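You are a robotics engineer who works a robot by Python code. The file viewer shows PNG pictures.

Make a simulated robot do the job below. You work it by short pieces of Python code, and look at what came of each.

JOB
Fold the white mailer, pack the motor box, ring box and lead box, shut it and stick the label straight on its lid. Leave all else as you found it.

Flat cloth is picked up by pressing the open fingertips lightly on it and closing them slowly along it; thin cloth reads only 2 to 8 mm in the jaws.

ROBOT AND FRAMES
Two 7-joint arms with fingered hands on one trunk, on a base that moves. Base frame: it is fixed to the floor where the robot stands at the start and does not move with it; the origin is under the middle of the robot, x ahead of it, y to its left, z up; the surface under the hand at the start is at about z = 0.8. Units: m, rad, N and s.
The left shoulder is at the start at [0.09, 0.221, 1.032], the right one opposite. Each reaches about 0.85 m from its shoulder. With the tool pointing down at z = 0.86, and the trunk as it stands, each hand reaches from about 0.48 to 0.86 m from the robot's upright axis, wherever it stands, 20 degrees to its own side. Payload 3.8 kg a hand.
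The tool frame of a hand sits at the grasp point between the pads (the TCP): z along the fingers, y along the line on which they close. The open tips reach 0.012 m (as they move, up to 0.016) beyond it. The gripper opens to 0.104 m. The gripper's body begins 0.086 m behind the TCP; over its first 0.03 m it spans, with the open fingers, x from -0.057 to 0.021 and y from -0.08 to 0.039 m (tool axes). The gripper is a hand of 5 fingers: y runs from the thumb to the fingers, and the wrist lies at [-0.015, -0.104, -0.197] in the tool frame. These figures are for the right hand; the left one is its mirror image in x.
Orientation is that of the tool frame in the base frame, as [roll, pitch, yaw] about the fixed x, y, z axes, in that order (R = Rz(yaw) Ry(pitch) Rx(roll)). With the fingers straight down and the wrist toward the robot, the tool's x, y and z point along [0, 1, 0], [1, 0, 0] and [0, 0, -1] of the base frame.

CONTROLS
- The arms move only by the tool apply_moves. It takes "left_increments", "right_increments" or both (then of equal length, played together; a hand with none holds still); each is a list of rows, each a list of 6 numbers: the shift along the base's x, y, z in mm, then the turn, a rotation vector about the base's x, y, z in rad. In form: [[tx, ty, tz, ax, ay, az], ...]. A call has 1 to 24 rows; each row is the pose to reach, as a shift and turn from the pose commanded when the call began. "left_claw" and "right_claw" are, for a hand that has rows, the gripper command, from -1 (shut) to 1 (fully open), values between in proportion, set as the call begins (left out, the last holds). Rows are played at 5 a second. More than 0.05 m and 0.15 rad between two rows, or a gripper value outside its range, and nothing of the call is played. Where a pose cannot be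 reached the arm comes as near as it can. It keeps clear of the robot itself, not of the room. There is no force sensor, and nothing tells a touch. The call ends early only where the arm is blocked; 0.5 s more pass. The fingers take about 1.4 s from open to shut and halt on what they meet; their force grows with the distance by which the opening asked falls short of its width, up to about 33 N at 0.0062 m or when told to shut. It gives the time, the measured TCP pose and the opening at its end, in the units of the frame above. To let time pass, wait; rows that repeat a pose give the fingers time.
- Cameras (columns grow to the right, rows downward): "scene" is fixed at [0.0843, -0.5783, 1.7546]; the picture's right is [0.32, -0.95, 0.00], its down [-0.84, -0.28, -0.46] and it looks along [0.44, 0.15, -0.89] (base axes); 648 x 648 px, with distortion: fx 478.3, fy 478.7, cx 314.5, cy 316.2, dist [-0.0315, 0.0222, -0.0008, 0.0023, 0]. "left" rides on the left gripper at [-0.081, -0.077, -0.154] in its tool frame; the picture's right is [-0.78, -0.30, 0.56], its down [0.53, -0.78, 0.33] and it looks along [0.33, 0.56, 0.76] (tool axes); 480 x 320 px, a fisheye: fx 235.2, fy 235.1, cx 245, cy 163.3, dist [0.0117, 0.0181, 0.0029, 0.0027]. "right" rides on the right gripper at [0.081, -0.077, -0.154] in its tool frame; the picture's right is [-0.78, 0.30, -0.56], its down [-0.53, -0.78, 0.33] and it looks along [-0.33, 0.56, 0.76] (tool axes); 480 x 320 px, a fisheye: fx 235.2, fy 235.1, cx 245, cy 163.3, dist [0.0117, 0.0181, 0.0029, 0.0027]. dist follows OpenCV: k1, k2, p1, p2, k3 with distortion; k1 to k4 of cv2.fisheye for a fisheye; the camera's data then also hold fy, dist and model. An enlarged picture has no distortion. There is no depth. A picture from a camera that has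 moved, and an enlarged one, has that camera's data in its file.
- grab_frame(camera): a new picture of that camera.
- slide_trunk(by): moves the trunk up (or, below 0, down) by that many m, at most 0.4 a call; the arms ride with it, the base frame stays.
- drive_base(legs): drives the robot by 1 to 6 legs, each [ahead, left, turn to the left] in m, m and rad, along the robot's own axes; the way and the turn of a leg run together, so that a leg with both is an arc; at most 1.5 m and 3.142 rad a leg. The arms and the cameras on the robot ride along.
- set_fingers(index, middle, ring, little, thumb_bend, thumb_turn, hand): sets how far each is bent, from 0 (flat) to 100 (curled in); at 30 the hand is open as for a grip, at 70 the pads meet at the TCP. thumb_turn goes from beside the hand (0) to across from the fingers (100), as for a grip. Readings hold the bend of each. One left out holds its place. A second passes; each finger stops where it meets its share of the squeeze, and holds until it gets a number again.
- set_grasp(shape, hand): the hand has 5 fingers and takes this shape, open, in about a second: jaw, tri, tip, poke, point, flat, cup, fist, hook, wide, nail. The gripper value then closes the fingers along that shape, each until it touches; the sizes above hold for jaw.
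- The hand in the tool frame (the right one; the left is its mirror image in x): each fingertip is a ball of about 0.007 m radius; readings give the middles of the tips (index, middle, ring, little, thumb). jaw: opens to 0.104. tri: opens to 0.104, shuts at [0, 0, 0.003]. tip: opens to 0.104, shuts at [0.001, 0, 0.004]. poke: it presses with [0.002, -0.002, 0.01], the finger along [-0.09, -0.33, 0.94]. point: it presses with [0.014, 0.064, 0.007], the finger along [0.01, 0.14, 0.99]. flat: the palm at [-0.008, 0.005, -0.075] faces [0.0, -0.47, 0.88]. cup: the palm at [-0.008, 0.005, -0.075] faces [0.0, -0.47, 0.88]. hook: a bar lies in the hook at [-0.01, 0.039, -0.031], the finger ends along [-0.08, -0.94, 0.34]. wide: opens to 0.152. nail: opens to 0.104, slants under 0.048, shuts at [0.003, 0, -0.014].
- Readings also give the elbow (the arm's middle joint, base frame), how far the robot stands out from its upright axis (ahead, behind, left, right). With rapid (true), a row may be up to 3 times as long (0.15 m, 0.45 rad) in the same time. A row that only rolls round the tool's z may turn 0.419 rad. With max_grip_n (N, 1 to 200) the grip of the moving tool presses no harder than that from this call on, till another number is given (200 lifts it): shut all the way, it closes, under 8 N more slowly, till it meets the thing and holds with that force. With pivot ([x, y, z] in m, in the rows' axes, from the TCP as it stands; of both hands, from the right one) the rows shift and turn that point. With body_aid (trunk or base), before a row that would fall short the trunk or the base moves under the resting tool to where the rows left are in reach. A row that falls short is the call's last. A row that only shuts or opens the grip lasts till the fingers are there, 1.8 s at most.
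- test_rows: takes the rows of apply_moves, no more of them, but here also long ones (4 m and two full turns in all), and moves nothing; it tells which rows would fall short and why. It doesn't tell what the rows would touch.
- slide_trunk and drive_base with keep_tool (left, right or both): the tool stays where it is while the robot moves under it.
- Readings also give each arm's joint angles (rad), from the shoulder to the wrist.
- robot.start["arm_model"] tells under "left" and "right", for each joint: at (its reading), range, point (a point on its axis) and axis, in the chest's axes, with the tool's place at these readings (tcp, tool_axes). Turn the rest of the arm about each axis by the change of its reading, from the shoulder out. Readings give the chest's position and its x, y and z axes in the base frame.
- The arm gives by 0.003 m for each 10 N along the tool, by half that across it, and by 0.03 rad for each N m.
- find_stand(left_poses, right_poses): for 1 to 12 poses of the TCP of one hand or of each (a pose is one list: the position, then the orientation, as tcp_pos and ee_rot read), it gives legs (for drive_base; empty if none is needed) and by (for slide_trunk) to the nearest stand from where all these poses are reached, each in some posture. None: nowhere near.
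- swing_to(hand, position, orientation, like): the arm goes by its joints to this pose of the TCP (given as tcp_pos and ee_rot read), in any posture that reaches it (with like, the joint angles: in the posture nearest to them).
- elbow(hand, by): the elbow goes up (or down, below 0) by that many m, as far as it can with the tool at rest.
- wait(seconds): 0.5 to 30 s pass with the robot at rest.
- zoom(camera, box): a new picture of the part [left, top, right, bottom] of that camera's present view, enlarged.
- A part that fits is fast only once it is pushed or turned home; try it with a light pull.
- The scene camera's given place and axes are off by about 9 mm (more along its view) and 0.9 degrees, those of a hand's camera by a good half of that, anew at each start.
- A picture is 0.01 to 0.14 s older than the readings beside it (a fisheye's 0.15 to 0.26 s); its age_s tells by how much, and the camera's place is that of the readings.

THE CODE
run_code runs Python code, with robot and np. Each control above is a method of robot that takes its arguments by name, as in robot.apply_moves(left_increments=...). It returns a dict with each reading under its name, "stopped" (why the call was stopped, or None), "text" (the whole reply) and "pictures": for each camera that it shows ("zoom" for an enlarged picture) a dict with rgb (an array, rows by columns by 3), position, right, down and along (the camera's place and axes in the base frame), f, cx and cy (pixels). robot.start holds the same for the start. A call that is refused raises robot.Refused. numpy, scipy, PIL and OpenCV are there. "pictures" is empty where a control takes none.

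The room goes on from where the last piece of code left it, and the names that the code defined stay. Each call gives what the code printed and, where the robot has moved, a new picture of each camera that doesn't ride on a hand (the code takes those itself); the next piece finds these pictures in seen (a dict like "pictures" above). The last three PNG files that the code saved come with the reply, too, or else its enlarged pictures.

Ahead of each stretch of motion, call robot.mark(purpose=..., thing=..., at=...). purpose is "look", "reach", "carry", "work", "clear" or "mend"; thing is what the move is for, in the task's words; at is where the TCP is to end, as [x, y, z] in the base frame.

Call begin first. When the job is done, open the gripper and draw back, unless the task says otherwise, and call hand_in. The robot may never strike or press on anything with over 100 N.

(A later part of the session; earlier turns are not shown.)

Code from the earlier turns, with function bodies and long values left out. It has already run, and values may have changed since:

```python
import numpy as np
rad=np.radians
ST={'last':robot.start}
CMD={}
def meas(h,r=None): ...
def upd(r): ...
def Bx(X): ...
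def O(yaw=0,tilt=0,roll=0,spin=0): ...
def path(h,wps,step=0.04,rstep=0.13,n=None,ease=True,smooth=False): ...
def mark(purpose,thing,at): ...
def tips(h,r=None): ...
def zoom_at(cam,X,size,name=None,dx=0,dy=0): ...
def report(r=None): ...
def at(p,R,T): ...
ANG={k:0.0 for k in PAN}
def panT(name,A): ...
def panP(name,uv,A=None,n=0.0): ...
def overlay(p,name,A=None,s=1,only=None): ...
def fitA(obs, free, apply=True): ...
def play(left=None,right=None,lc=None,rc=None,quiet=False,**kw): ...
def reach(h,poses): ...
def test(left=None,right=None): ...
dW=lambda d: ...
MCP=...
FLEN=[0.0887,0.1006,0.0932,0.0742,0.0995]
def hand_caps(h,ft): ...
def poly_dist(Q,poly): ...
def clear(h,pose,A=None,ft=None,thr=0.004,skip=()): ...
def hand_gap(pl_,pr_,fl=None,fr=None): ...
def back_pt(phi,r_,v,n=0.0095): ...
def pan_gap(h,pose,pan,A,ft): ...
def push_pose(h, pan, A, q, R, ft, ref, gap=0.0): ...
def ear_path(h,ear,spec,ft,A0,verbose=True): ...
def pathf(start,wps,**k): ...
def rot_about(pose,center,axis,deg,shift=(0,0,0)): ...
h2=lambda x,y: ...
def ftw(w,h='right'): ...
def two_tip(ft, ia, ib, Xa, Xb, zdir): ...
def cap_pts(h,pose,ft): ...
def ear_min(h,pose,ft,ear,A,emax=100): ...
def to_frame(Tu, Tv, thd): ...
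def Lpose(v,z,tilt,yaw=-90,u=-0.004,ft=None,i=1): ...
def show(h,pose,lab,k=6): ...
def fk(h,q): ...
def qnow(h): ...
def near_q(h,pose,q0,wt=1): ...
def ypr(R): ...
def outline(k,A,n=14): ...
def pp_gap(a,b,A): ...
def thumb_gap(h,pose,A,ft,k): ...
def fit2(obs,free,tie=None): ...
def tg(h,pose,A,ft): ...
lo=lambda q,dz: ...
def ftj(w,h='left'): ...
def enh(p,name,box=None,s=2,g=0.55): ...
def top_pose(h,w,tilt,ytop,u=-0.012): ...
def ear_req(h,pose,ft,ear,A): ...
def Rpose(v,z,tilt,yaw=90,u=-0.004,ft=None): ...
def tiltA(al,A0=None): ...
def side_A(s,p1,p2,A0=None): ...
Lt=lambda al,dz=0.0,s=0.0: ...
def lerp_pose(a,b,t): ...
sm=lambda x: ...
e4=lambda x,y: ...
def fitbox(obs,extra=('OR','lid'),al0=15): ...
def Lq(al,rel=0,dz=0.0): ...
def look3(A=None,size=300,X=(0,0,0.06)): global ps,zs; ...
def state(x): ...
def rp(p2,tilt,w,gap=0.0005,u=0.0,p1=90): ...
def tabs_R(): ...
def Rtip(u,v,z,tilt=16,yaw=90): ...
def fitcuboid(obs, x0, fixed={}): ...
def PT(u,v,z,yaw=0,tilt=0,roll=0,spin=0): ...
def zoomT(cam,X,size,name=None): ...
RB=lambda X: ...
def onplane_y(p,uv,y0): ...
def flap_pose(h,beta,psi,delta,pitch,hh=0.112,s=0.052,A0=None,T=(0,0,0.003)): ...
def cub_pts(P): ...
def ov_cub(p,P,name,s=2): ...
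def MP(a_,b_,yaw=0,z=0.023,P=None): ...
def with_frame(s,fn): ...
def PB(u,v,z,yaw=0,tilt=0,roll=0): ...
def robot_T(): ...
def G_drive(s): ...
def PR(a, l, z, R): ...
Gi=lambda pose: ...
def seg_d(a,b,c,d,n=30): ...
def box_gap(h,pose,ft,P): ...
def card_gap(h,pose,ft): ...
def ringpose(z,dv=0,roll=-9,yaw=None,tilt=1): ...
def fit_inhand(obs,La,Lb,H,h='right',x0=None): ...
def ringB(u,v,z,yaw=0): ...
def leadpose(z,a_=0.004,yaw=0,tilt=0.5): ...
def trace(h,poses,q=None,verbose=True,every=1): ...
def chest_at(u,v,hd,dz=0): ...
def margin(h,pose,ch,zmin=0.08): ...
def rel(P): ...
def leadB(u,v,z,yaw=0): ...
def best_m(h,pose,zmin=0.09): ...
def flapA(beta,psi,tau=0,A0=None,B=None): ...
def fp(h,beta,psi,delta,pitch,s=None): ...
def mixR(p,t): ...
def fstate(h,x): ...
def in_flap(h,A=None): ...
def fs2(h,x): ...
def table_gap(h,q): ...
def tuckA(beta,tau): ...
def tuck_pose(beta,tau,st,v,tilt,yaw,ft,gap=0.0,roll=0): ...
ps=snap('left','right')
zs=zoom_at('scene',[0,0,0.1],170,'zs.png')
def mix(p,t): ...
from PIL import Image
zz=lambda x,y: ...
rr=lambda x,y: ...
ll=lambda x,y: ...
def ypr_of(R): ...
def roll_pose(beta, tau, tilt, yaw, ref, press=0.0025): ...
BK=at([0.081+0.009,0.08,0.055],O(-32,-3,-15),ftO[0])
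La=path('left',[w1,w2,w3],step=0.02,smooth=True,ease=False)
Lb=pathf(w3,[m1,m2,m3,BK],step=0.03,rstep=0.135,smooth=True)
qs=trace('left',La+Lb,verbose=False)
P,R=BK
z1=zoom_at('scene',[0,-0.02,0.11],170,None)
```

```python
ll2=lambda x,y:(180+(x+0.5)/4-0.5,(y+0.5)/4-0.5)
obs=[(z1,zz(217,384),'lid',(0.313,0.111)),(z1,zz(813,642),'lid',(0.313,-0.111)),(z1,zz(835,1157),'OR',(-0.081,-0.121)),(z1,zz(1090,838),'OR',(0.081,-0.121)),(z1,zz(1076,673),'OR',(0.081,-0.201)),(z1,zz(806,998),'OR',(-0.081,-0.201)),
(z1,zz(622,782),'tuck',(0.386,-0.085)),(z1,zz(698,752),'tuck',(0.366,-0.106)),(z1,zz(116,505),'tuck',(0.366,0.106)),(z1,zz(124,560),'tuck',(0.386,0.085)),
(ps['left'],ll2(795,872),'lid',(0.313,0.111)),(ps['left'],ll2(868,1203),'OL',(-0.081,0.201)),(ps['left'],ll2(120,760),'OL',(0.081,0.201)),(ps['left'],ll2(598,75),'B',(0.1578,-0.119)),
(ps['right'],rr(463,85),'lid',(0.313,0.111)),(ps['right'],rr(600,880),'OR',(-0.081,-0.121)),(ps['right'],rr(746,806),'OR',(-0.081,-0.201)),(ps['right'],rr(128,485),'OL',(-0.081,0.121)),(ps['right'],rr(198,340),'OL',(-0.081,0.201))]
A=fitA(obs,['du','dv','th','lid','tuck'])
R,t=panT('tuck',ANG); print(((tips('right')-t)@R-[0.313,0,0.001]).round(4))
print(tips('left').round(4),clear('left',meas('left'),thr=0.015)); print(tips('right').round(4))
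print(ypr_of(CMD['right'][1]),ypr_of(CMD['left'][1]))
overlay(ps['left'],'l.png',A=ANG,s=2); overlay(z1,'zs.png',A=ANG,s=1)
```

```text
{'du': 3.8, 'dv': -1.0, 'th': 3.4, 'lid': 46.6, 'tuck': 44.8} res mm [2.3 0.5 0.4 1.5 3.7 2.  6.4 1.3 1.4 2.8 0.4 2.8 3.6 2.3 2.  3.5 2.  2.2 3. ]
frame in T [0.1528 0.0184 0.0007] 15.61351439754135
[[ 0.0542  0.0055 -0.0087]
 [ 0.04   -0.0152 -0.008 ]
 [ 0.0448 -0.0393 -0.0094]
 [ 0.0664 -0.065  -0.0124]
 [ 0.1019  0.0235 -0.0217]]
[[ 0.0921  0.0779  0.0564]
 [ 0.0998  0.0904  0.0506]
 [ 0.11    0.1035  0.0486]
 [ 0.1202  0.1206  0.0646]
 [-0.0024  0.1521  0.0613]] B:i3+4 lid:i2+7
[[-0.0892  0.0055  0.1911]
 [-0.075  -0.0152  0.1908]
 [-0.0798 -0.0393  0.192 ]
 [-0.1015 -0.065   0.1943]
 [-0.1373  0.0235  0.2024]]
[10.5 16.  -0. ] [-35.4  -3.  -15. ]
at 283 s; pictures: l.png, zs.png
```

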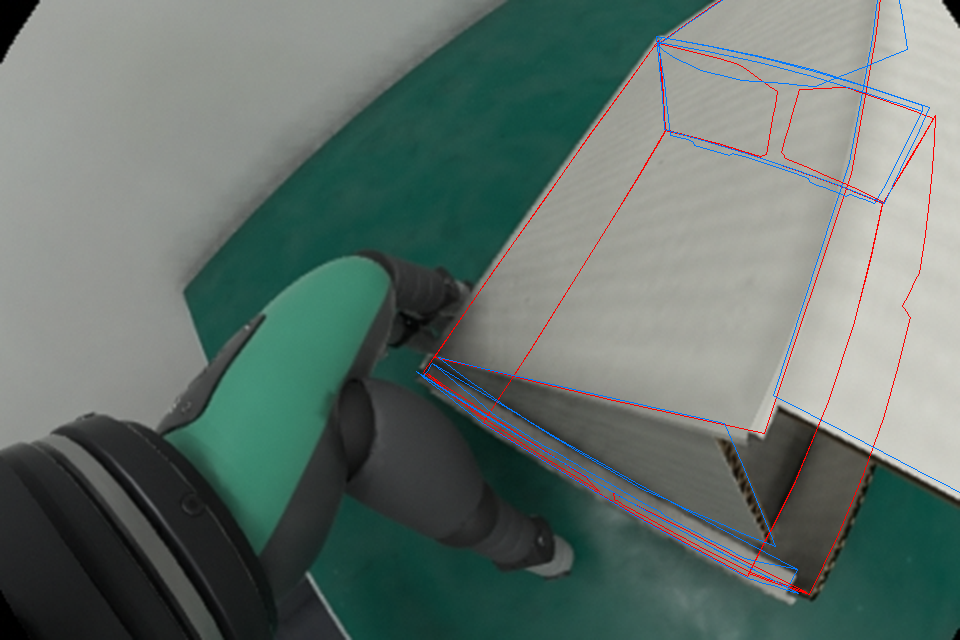

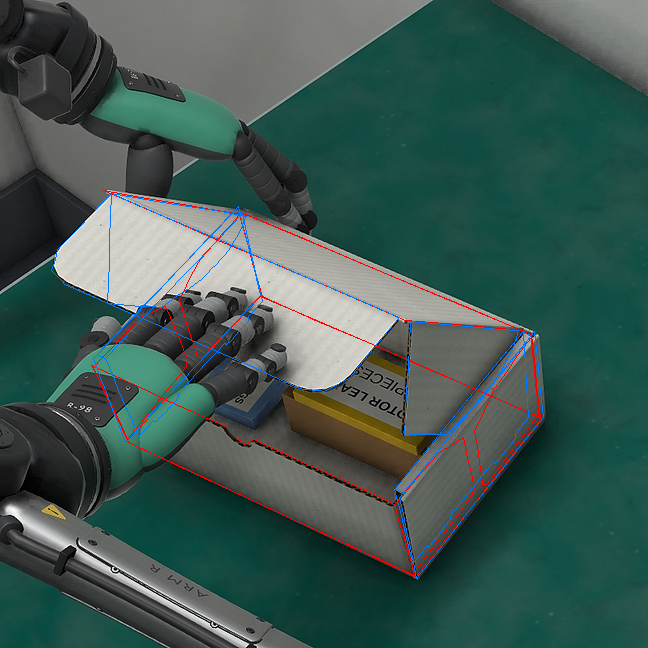

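```python
ftF=np.array(ST['last']['right_fingertips'])
def roll_pose(beta,tau,tilt,yaw,ref,press=0.0012):
    s=ref[0]-0.007*rad(beta+tau-tilt-ref[2]); A=tuckA(beta,tau); R,t=panT('tuck',A)
    X=R@np.array([0.313+s,ref[1],0.001-0.0080])+t+press*np.array([np.sin(rad(beta)),0,-np.cos(rad(beta))])
    return at(X,O(yaw,tilt),ftF[1]),A,s
y0,t0,_=ypr_of(CMD['right'][1]); REF=(0.040,-0.0152,47.2+44.8-t0)
p,A,s=roll_pose(47.2,44.8,t0,y0,REF); print('check vs CMD mm',(Bx(p[0])-Bx(CMD['right'][0])).round(4)*1000)
S3=[]
for b,t,ti,ya,pr in [(47.6,62,21,y0-1,0.003),(49,80,28,y0-3,0.004),(51.5,95,34,y0-5,0.0045),(54,106,38,y0-6,0.0045)]:
    p,A,s=roll_pose(b,t,ti,ya,REF,pr); S3.append(p); print(b,t,Bx(p[0]).round(3),'s %.4f'%s,'d %.3f'%reach('right',[p])[0],clear('right',p,A,ftF,thr=0.015),'| tip',panP('tuck',(0.386,0),A).round(4))
Rc=path('right',S3,n=9,smooth=True,ease=False)
Pl,Rl=CMD['left']; Lc=[(Pl+dW([-x,0,0]),Rl) for x in (0.004,0.005,0.006,0.0065,0.007)]
test(right=Rc)
mark('work','mailer tuck flap',Rc[-1][0])
play(left=Lc,right=Rc)
print(tips('left').round(4),ST['last']['left_bend']); print(tips('right').round(4),ST['last']['right_bend'])
look3(A=tuckA(54,106),size=170,X=(0,-0.02,0.09))
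```

```text
check vs CMD mm [-0.3 -0.   0.4]
47.6 62 [-0.164 -0.02   0.119] s 0.0385 d 0.275 tuck:m3-3 | tip [-0.1042  0.      0.159 ]
49 80 [-0.153 -0.016  0.093] s 0.0369 d 0.273 tuck:m3-5 | tip [-0.0947  0.      0.1347]
51.5 95 [-0.142 -0.013  0.071] s 0.0355 d 0.283 tuck:m3-5 | tip [-0.0826  0.      0.1145]
54 106 [-0.134 -0.011  0.056] s 0.0344 d 0.294 tuck:m3-5 | tip [-0.0713  0.      0.1014]
right d 0.272..0.294 step 0.012 0.044 every row is in reach
left tcp [0.0414 0.1164 0.0593] err mm [ 1.3  0.5 -0.1] rot [-0.001 -0.001  0.002] w 0.0957 q [ 1.48  0.38 -0.76  1.04  1.25 -1.38 -0.13] elb [-0.3   0.32  0.15]
right tcp [-0.1341 -0.0103  0.0585] err mm [-0.3  0.5  2.1] rot [-0.001 -0.005 -0.003] w 0.0961 q [ 1.41  0.67 -1.52  2.36 -0.15 -1.62  1.5 ] elb [-0.33 -0.37  0.13]
[[ 0.0756  0.0822  0.0539]
 [ 0.0947  0.0894  0.0498]
 [ 0.1049  0.1025  0.0478]
 [ 0.1151  0.1196  0.0637]
 [-0.0075  0.1511  0.0604]] [38.0, 30.0, 30.0, 30.0, 33.0, 97.0]
[[-0.0741  0.0073  0.1368]
 [-0.063  -0.0134  0.1363]
 [-0.07   -0.0381  0.1372]
 [-0.0923 -0.0611  0.1303]
 [-0.1212  0.0302  0.1309]] [0.0, 2.0, 0.0, 2.0, 70.0, 0.0]
at 287 s; pictures: scene, l.png, r.png, zs.png
```

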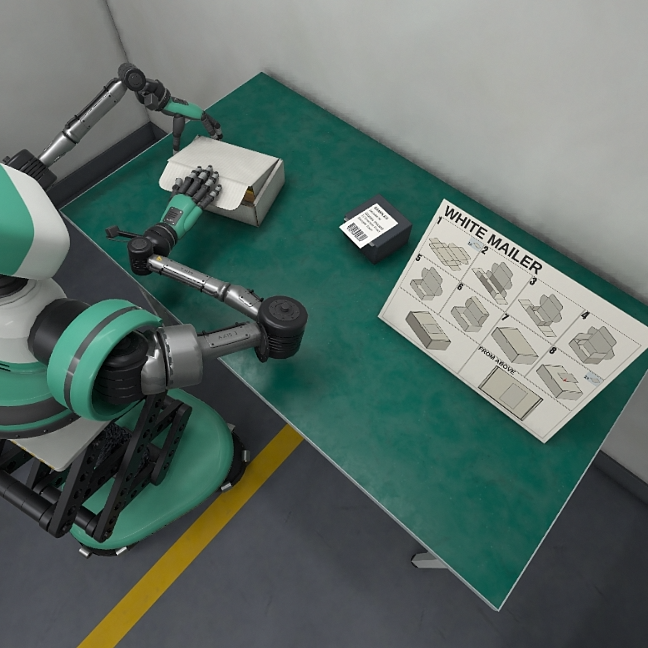

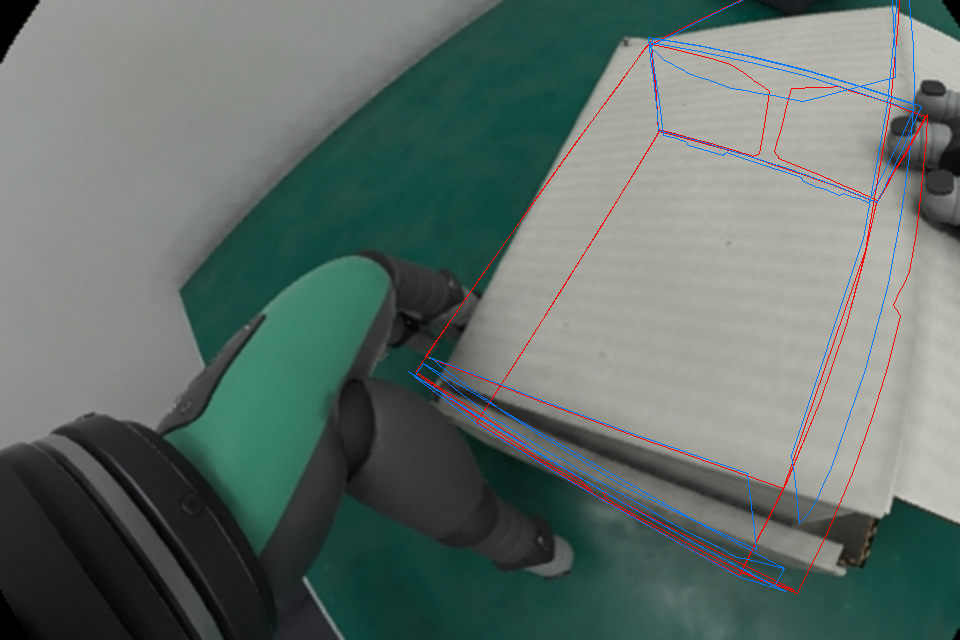

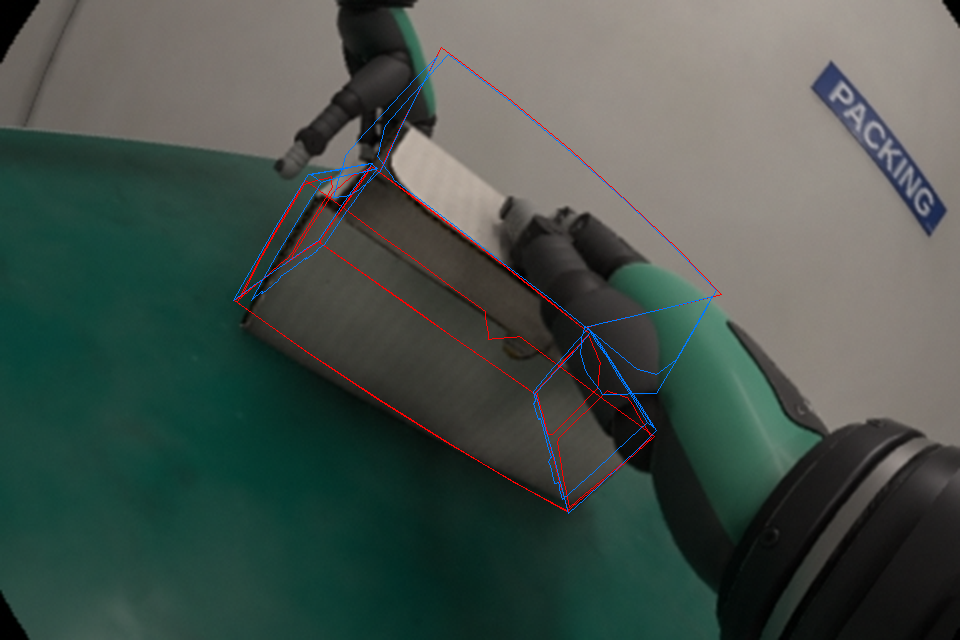

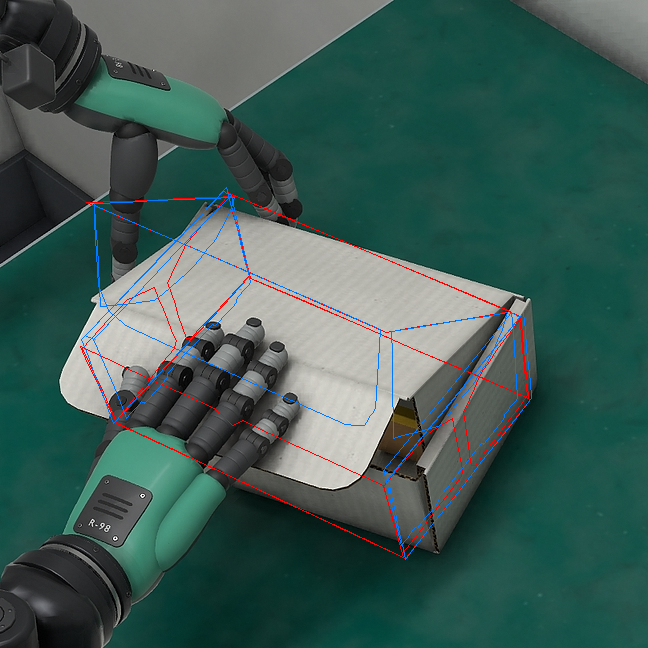

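```python
z1=zoom_at('scene',[0,-0.02,0.09],170,None)
Image.fromarray(z1['rgb']).resize((1296,1296),Image.LANCZOS).save('z1.png')
Image.fromarray(ps['right']['rgb'][20:270,100:350]).resize((1000,1000),Image.LANCZOS).save('r.png')
Image.fromarray(ps['left']['rgb'][0:320,180:480]).resize((1200,1280),Image.LANCZOS).save('l.png')
print(ST['last']['left_fingertips'],MCP,FLEN)
```

```text
[[-0.0065, 0.048, 0.0049], [0.0109, 0.0594, 0.0039], [0.0274, 0.06, 0.0015], [0.0425, 0.0574, -0.0189], [-0.0002, -0.06, 0.0019]] [[ 0.006  0.018 -0.068]
 [-0.011  0.018 -0.066]
 [-0.027  0.016 -0.068]
 [-0.042  0.012 -0.072]
 [ 0.    -0.032 -0.095]] [0.0887, 0.1006, 0.0932, 0.0742, 0.0955]
at 289 s; pictures: z1.png, r.png, l.png
```

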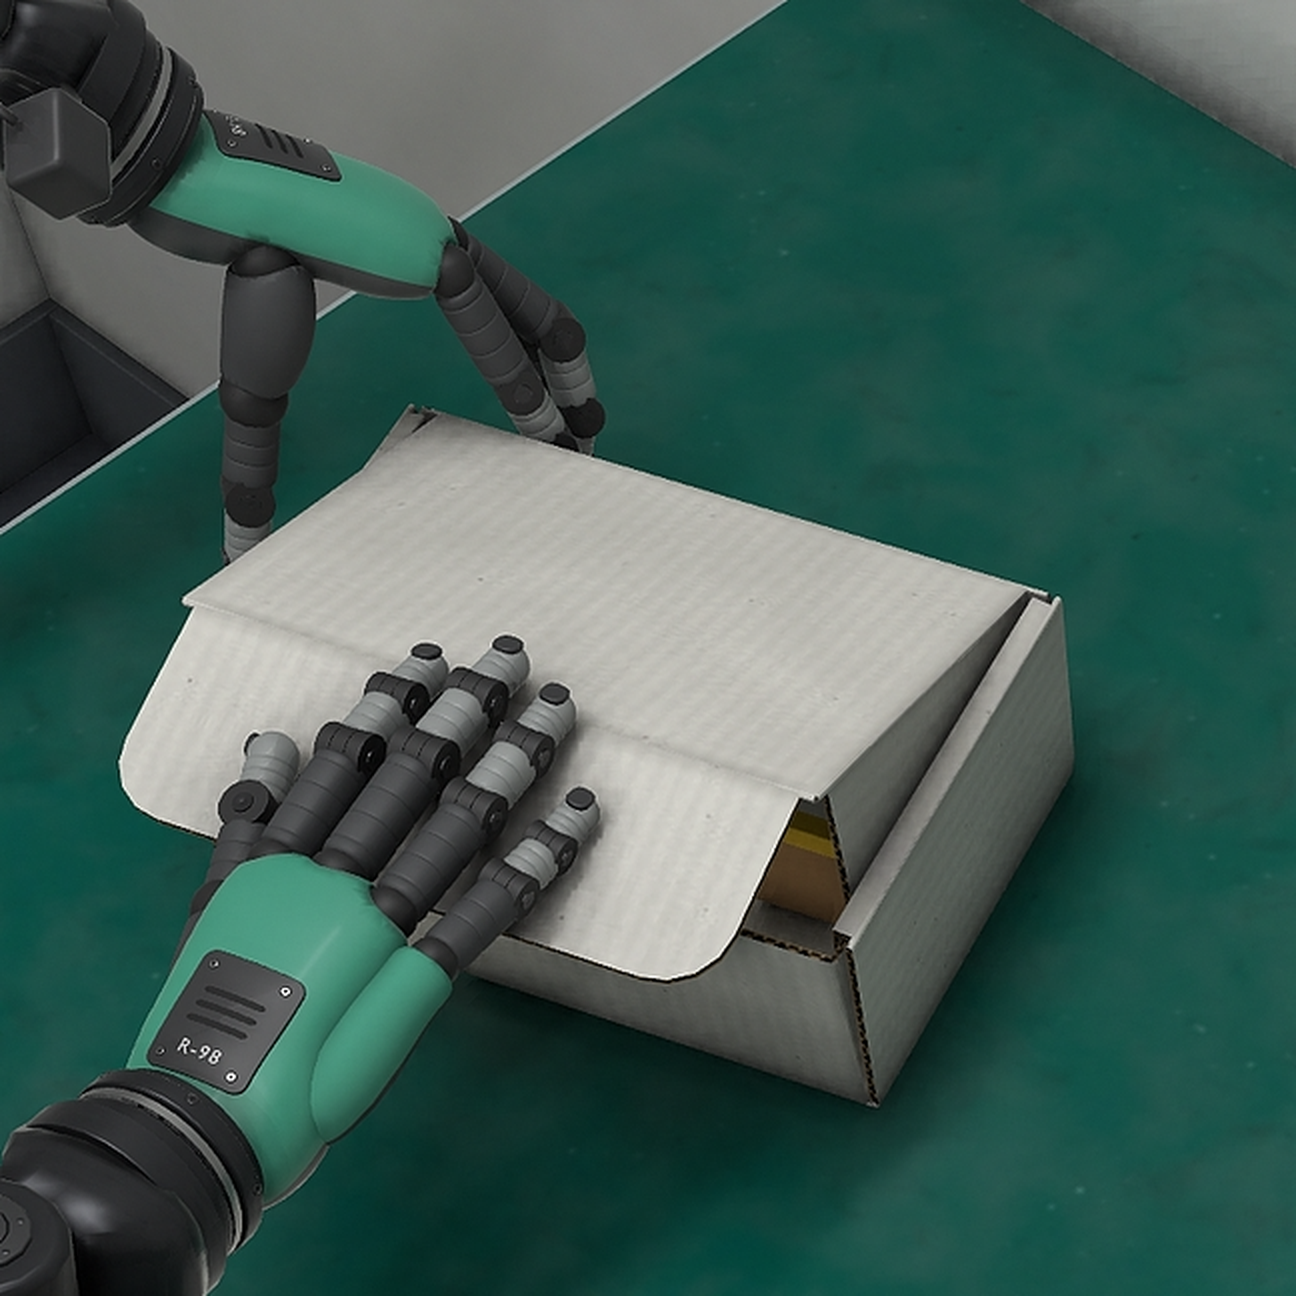

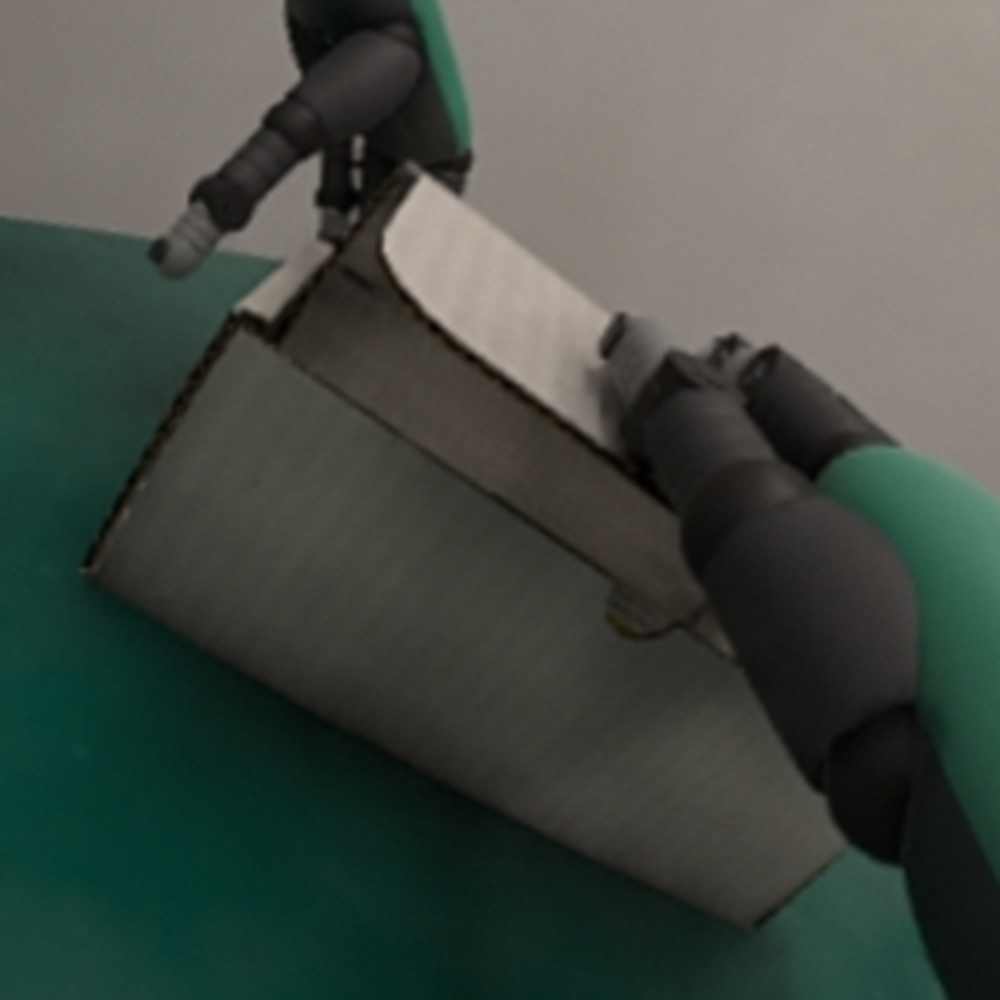

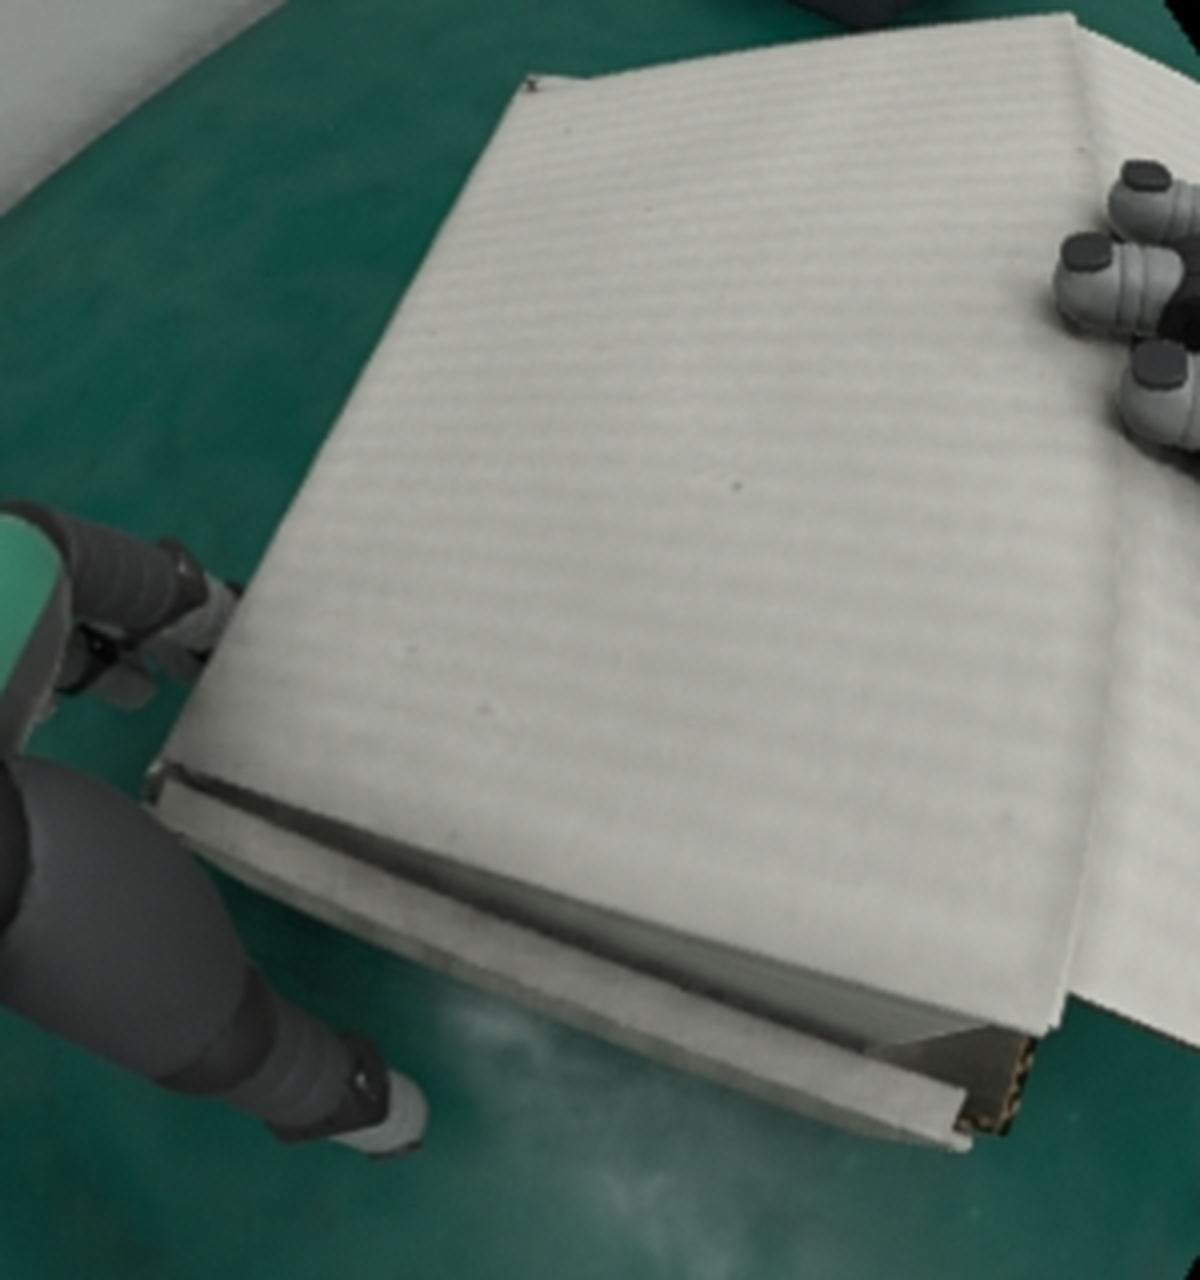

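```python
r=upd(robot.wait(seconds=0.5)); report(); print(r['left_bend'],r['left_fingertips'],r['right_bend'])
obs=[(z1,zz(184,600),'lid',(0.313,0.111)),(z1,zz(816,799),'lid',(0.313,-0.111)),(z1,zz(877,1105),'OR',(-0.081,-0.121)),(z1,zz(1074,765),'OR',(0.081,-0.121)),(z1,zz(1060,600),'OR',(0.081,-0.201)),(z1,zz(851,942),'OR',(-0.081,-0.201)),(z1,zz(408,406),'OL',(0.081,0.201)),
(z1,zz(668,980),'tuck',(0.386,-0.085)),(z1,zz(736,936),'tuck',(0.366,-0.106)),(z1,zz(120,760),'tuck',(0.366,0.106)),(z1,zz(148,816),'tuck',(0.386,0.085))]
A=fitA(obs,['du','dv','th','lid','tuck'])
R,t=panT('tuck',ANG); print(((tips('right')-t)@R-[0.313,0,0.001]).round(4))
print(tips('left').round(4),clear('left',meas('left'),thr=0.015)); print(tips('right').round(4))
print(ypr_of(CMD['right'][1]),ypr_of(CMD['left'][1]))
look3(size=170,X=(0,-0.02,0.09))
```

```text
left tcp [0.0411 0.1165 0.059 ] err mm [ 1.   0.6 -0.4] rot [0.001 0.001 0.002] w 0.098 q [ 1.48  0.38 -0.76  1.04  1.25 -1.38 -0.13] elb [-0.3   0.32  0.15]
right tcp [-0.1337 -0.0099  0.057 ] err mm [-0.   0.9  0.6] rot [-0.002 -0.003 -0.003] w 0.0961 q [ 1.4   0.67 -1.52  2.35 -0.15 -1.62  1.5 ] elb [-0.33 -0.37  0.13]
[31.0, 30.0, 30.0, 30.0, 34.0, 97.0] [[-0.0057, 0.0559, 0.0037], [0.0109, 0.0594, 0.0039], [0.0274, 0.06, 0.0015], [0.0425, 0.0574, -0.0189], [-0.0002, -0.06, 0.0019]] [0.0, 0.0, 0.0, 2.0, 70.0, 0.0]
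{'du': -2.4, 'dv': -7.2, 'th': 8.2, 'lid': 70.2, 'tuck': 31.9} res mm [1.4 2.4 1.4 1.  2.9 1.  1.6 5.  1.9 3.2 2.7]
frame in T [0.1524 0.0109 0.0007] 23.776278276398028
[[ 0.0007  0.0245 -0.006 ]
 [-0.0099  0.0011 -0.0052]
 [ 0.0019 -0.0206 -0.0064]
 [ 0.0298 -0.0411 -0.0044]
 [ 0.0433  0.0542 -0.0093]]
[[0.096  0.0728 0.054 ]
 [0.1095 0.0819 0.0493]
 [0.1214 0.0935 0.0473]
 [0.134  0.1089 0.0632]
 [0.0171 0.1576 0.0603]] B:i3+8 lid:i2+13
[[-0.0694  0.0245  0.1355]
 [-0.0589  0.0011  0.137 ]
 [-0.0707 -0.0206  0.1356]
 [-0.0975 -0.0411  0.1275]
 [-0.1116  0.0542  0.1293]]
[-3.7 38.  -0. ] [-43.5  -3.  -15. ]
at 294 s; pictures: scene, l.png, r.png, zs.png
```

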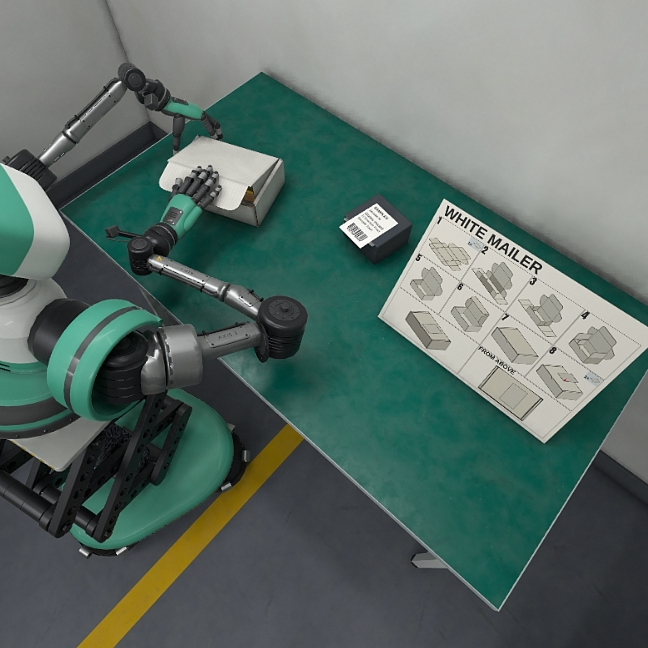

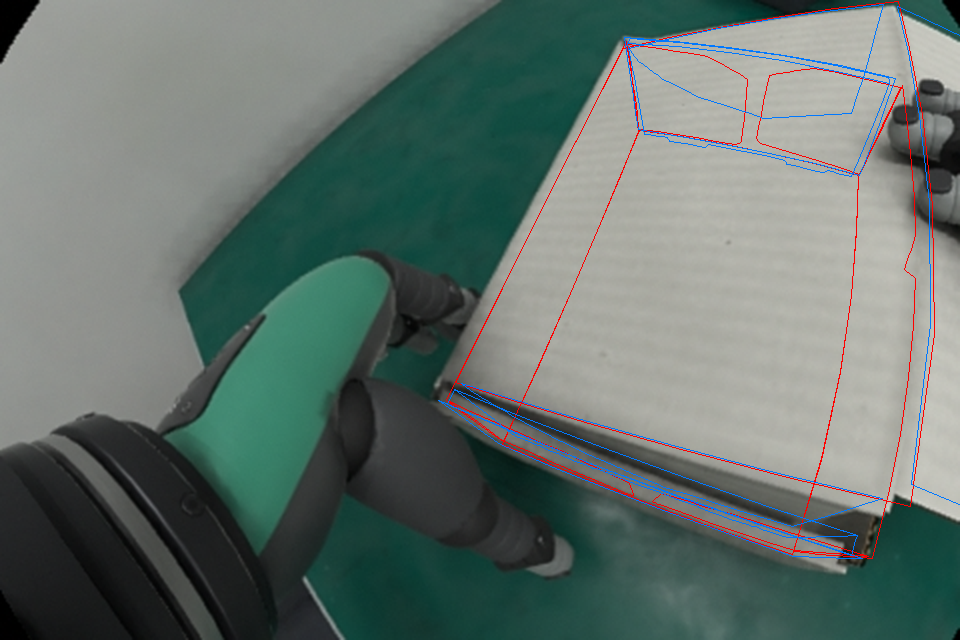

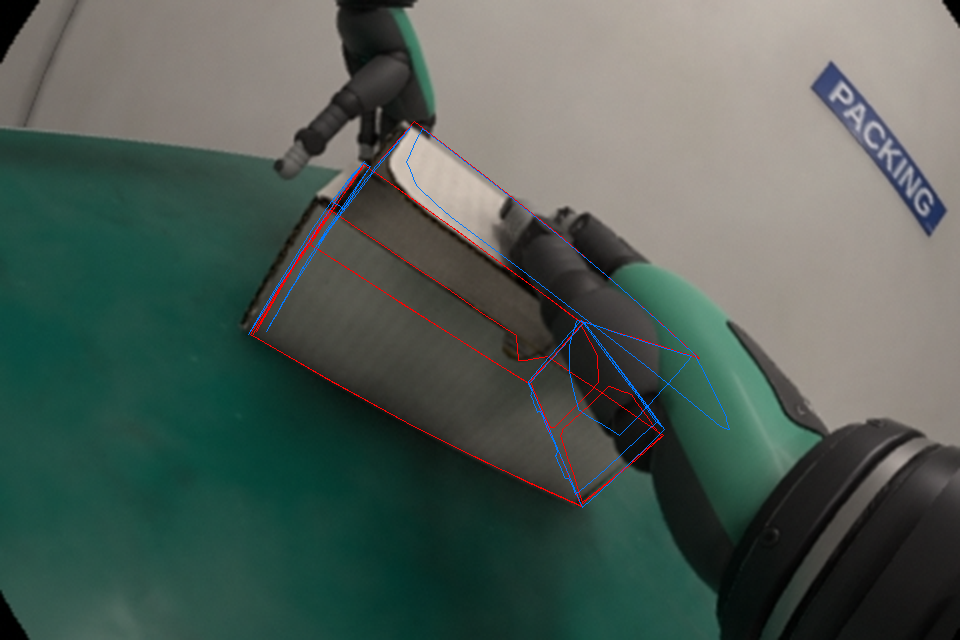

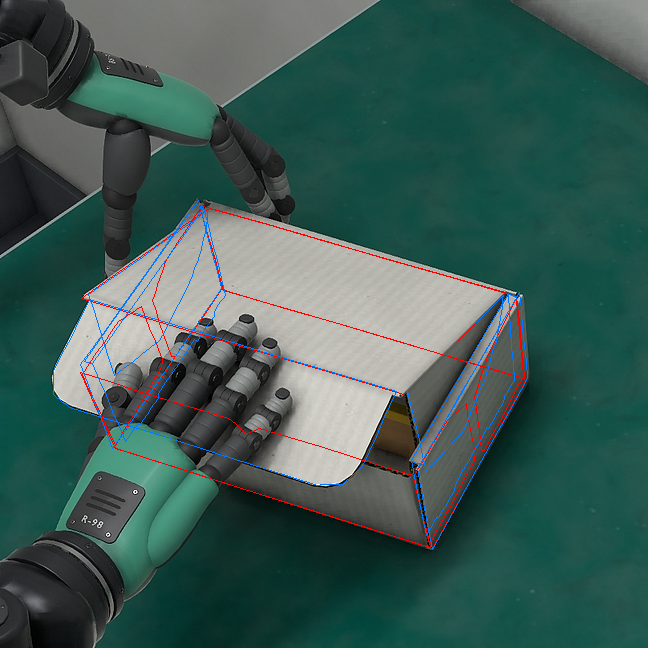

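```python
obs2=obs+[(ps['left'],ll2(1058,1028),'lid',(0.313,0.111)),(ps['left'],ll2(968,1143),'OL',(-0.081,0.201)),(ps['left'],ll2(148,800),'OL',(0.081,0.201)),(ps['left'],ll2(526,80),'B',(0.1578,-0.119)),(ps['left'],ll2(1072,15),'lid',(0.313,-0.111)),
(ps['right'],rr(410,166),'lid',(0.313,0.111)),(ps['right'],rr(755,925),'OR',(-0.081,-0.121)),(ps['right'],rr(85,570),'OL',(-0.081,0.121)),(ps['right'],rr(234,312),'OL',(-0.081,0.201)),(ps['right'],rr(384,232),'tuck',(0.366,0.106))]
A=fitA(obs2,['du','dv','th','lid','tuck'])
ftJ=ftj(0.104,'right'); print(ftJ)
for n,a,b,r_ in hand_caps('right',ftJ):
    if n[0] in 'tm': print(n,a.round(3),b.round(3),r_)
def thumb_pose(u,z,tilt,v=0.055,yaw=0): return at([u,v,z],O(yaw,tilt),ftJ[4])
PRE=thumb_pose(-0.168,0.16,18)
for b in (45,50,60,70): print(b,clear('right',PRE,tuckA(b,37),ftJ,thr=0.03),'| flat',clear('right',PRE,tuckA(b,37),ftF,thr=0.03))
print(hand_gap(CMD['left'],PRE,fr=ftJ),hand_gap(CMD['left'],PRE,fr=ftF),reach('right',[PRE]))
for b,t,u,z,ti in [(70,37,-0.141,0.098,15),(62,75,-0.112,0.088,24),(56,105,-0.078,0.091,15),(70,100,-0.078,0.091,5),(82,95,-0.08,0.091,-1)]:
    p=thumb_pose(u,z,ti); print(b,t,panP('tuck',(0.386,0),tuckA(b,t)).round(3),clear('right',p,tuckA(b,t),ftJ,thr=0.012),'|',hand_gap(CMD['left'],p,fr=ftJ),reach('right',[p]).round(3))
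print(tips('left').round(4))
```

```text
{'du': 2.5, 'dv': 2.1, 'th': -0.5, 'lid': 71.0, 'tuck': 32.4} res mm [1.3 0.9 1.3 2.1 4.4 2.  2.4 6.7 1.9 3.8 2.2 0.4 3.1 1.4 2.1 0.9 0.8 2.3 2.8 4.8 2.6]
frame in T [0.1538 0.0138 0.0007] 23.296272528136246
[[ 0.006  0.059  0.003]
 [-0.011  0.059  0.004]
 [-0.028  0.06   0.   ]
 [-0.043  0.057 -0.019]
 [-0.    -0.06   0.002]]
m1 [-0.011  0.018 -0.066] [-0.011  0.063 -0.043] 0.0095
m2 [-0.011  0.063 -0.043] [-0.011  0.069 -0.015] 0.009
m3 [-0.011  0.069 -0.015] [-0.011  0.059  0.004] 0.0075
t1 [ 0.    -0.032 -0.095] [ 0.    -0.044 -0.054] 0.016
t2 [ 0.    -0.044 -0.054] [ 0.    -0.052 -0.024] 0.01
t3 [ 0.    -0.052 -0.024] [-0.    -0.06   0.002] 0.008
45 lid:m3+15 tuck:m3-6 | flat 
50 lid:m3+12 tuck:m3+7 | flat 
60 lid:m3+29 tuck:m3+30 | flat 
70  | flat 
cam-i2 53 cam-t3 30 [0.3662]
70 37 [-0.136  0.     0.111] lid:m3+1 tuck:t3-5 | cam-i1 69 [0.387]
62 75 [-0.108  0.     0.098] lid:m3+2 tuck:t3-4 | cam-i1 63 [0.386]
56 105 [-0.073  0.     0.097] F:t3+5 lid:m3+2 tuck:t3-5 | palm-i2 43 [0.443]
70 100 [-0.079  0.     0.06 ] F:t3+5 lid:t2-9 tuck:t2-8 | cam-cam 32 [0.474]
82 95 [-0.078  0.     0.027] F:t3+4 lid:t3-7 tuck:t3-7 | cam-cam 18 [0.492]
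[[0.093  0.0714 0.054 ]
 [0.1064 0.0807 0.0493]
 [0.1182 0.0924 0.0473]
 [0.1306 0.1079 0.0632]
 [0.0133 0.1556 0.0603]]
at 294 s; pictures: none, as the robot has not moved
```

```python
PRE=thumb_pose(-0.168,0.16,18,v=0.05)
P0,R0=CMD['right']
Rd=path('right',[(P0+dW([-0.002,0.004,0.025]),lerp_pose((P0,R0),PRE,0.15)[1]),PRE],step=0.022,rstep=0.1,smooth=True)
print(len(Rd),[hand_gap(CMD['left'],p,fr=ftF) for p in Rd[-3:]]); test(right=Rd)
mark('mend','mailer tuck flap',PRE[0])
play(right=Rd)
look3(size=200,X=(0,0,0.11))
```

```text
7 ['cam-i3 62', 'cam-t3 48', 'cam-t3 34']
right d 0.289..0.364 step 0.021 0.060 every row is in reach
left tcp [0.0573 0.1146 0.0589] err mm [ 1.1  0.5 -0.5] rot [0.001 0.001 0.002] w 0.098 q [ 1.48  0.37 -0.76  1.04  1.25 -1.38 -0.13] elb [-0.25  0.36  0.16]
right tcp [-0.1132  0.052   0.1809] err mm [-1.6  2.   0.4] rot [-0.001 -0.    -0.005] w 0.0961 q [ 1.65  0.41 -1.09  2.09  0.61 -1.78  1.19] elb [-0.31 -0.26  0.2 ]
at 301 s; pictures: scene, l.png, r.png, zs.png
```

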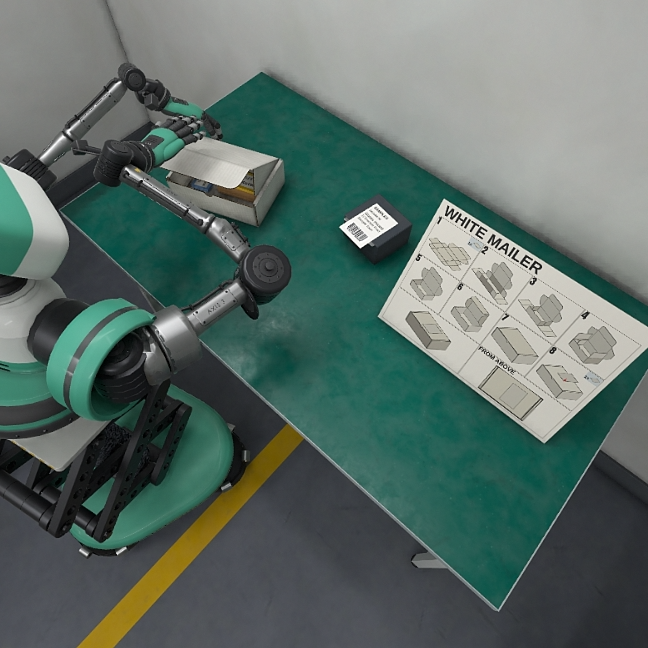

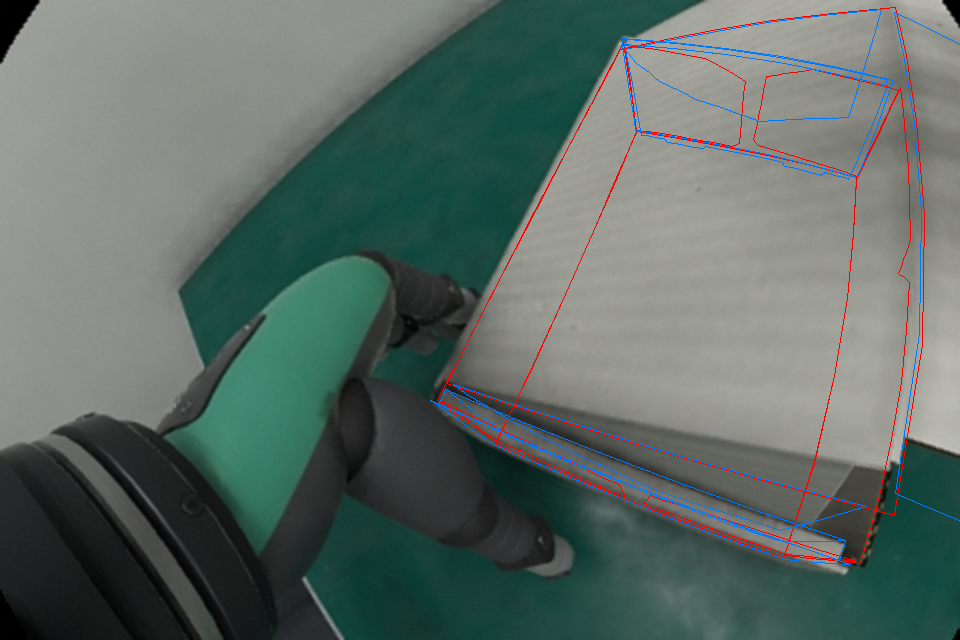

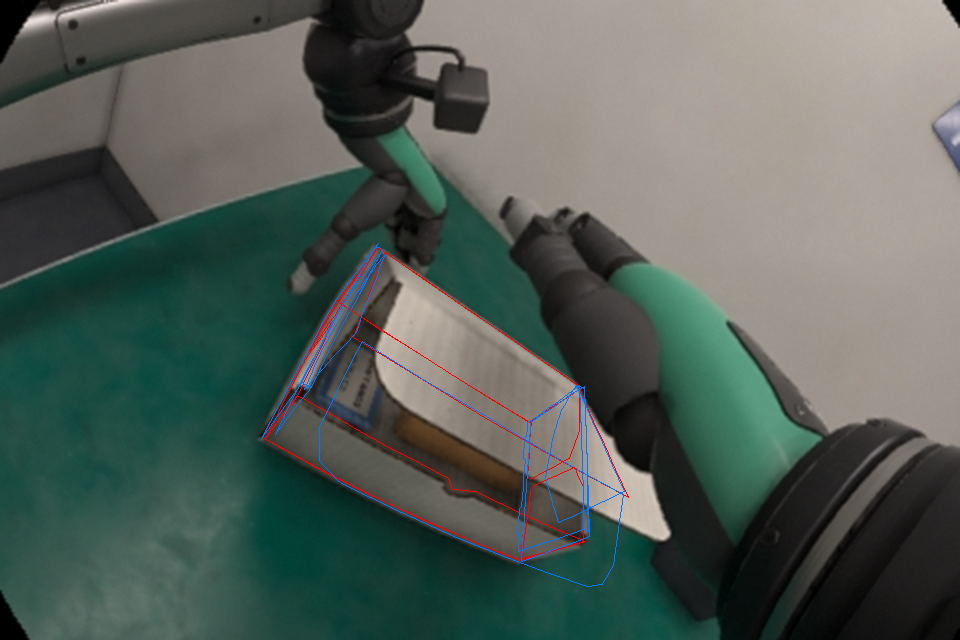

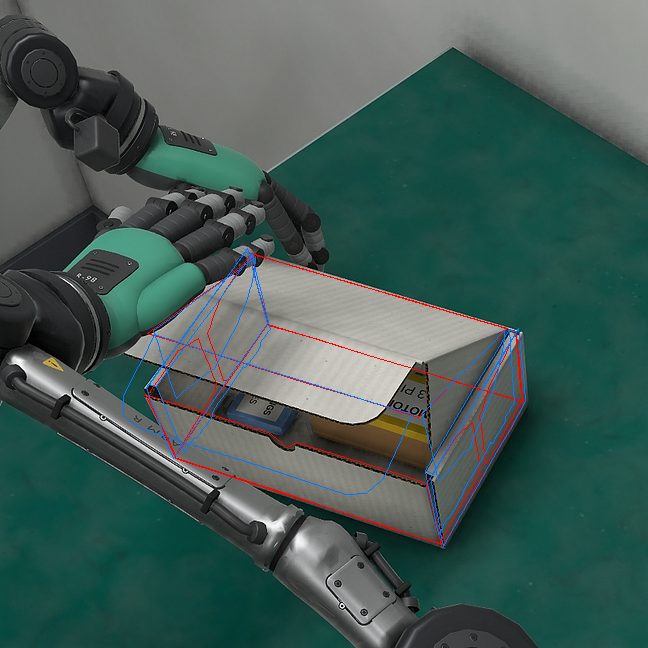

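```python
h=lambda x,y:((x+0.5)/2-0.5,(y+0.5)/2-0.5)
obs=[(zs,(424,362),'lid',(0.313,-0.111)),(zs,(443,547),'OR',(-0.081,-0.121)),(zs,(528,400),'OR',(0.081,-0.121)),(zs,(522,331),'OR',(0.081,-0.201)),(zs,(355,424),'tuck',(0.386,-0.085)),(zs,(384,410),'tuck',(0.366,-0.106)),
(ps['left'],h(898,466),'lid',(0.313,0.111)),(ps['left'],h(845,571),'OL',(-0.081,0.201)),(ps['left'],h(436,399),'OL',(0.081,0.201)),(ps['left'],h(623,40),'B',(0.1578,-0.119)),
(ps['right'],h(402,280),'lid',(0.313,0.111)),(ps['right'],h(520,562),'OR',(-0.081,-0.121)),(ps['right'],h(261,438),'OL',(-0.081,0.121)),(ps['right'],h(390,397),'tuck',(0.386,0.085)),(ps['right'],h(375,362),'tuck',(0.366,0.106)),(ps['right'],h(655,540),'tuck',(0.386,-0.085))]
ANG['lid']=56; ANG['tuck']=22
A=fitA(obs,['du','dv','th','lid','tuck'])
print(panP('tuck',(0.386,0)).round(4),panP('lid',(0.313,0)).round(4))
print(clear('right',meas('right'),ANG,ftJ,thr=0.03)); print(Bx(ftj(0,'right')@meas('right')[1].T+meas('right')[0]).round(3)); print(Bx(ftJ@meas('right')[1].T+meas('right')[0]).round(3))
overlay(ps['left'],'l.png',A=ANG,s=2); overlay(ps['right'],'r.png',A=ANG,s=2); overlay(zs,'zs.png',A=ANG,s=1)
```

```text
{'du': 0.4, 'dv': -0.6, 'th': -0.0, 'lid': 55.8, 'tuck': 35.5} res mm [0.9 1.3 1.6 2.9 7.1 2.6 0.8 3.3 2.4 1.5 3.4 1.7 1.3 8.3 4.6 1. ]
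frame in T [0.1545 0.0134 0.0007] 23.274036406008058
[-0.1231  0.      0.1623] [-0.0501  0.      0.1647]
lid:m3+22 tuck:m3+22
[[-0.106  0.059  0.179]
 [-0.106  0.042  0.179]
 [-0.106  0.026  0.183]
 [-0.108  0.011  0.195]
 [-0.12   0.053  0.176]]
[[-0.057  0.058  0.196]
 [-0.056  0.041  0.195]
 [-0.057  0.024  0.199]
 [-0.065  0.009  0.217]
 [-0.17   0.053  0.16 ]]
at 301 s; pictures: l.png, r.png, zs.png
```

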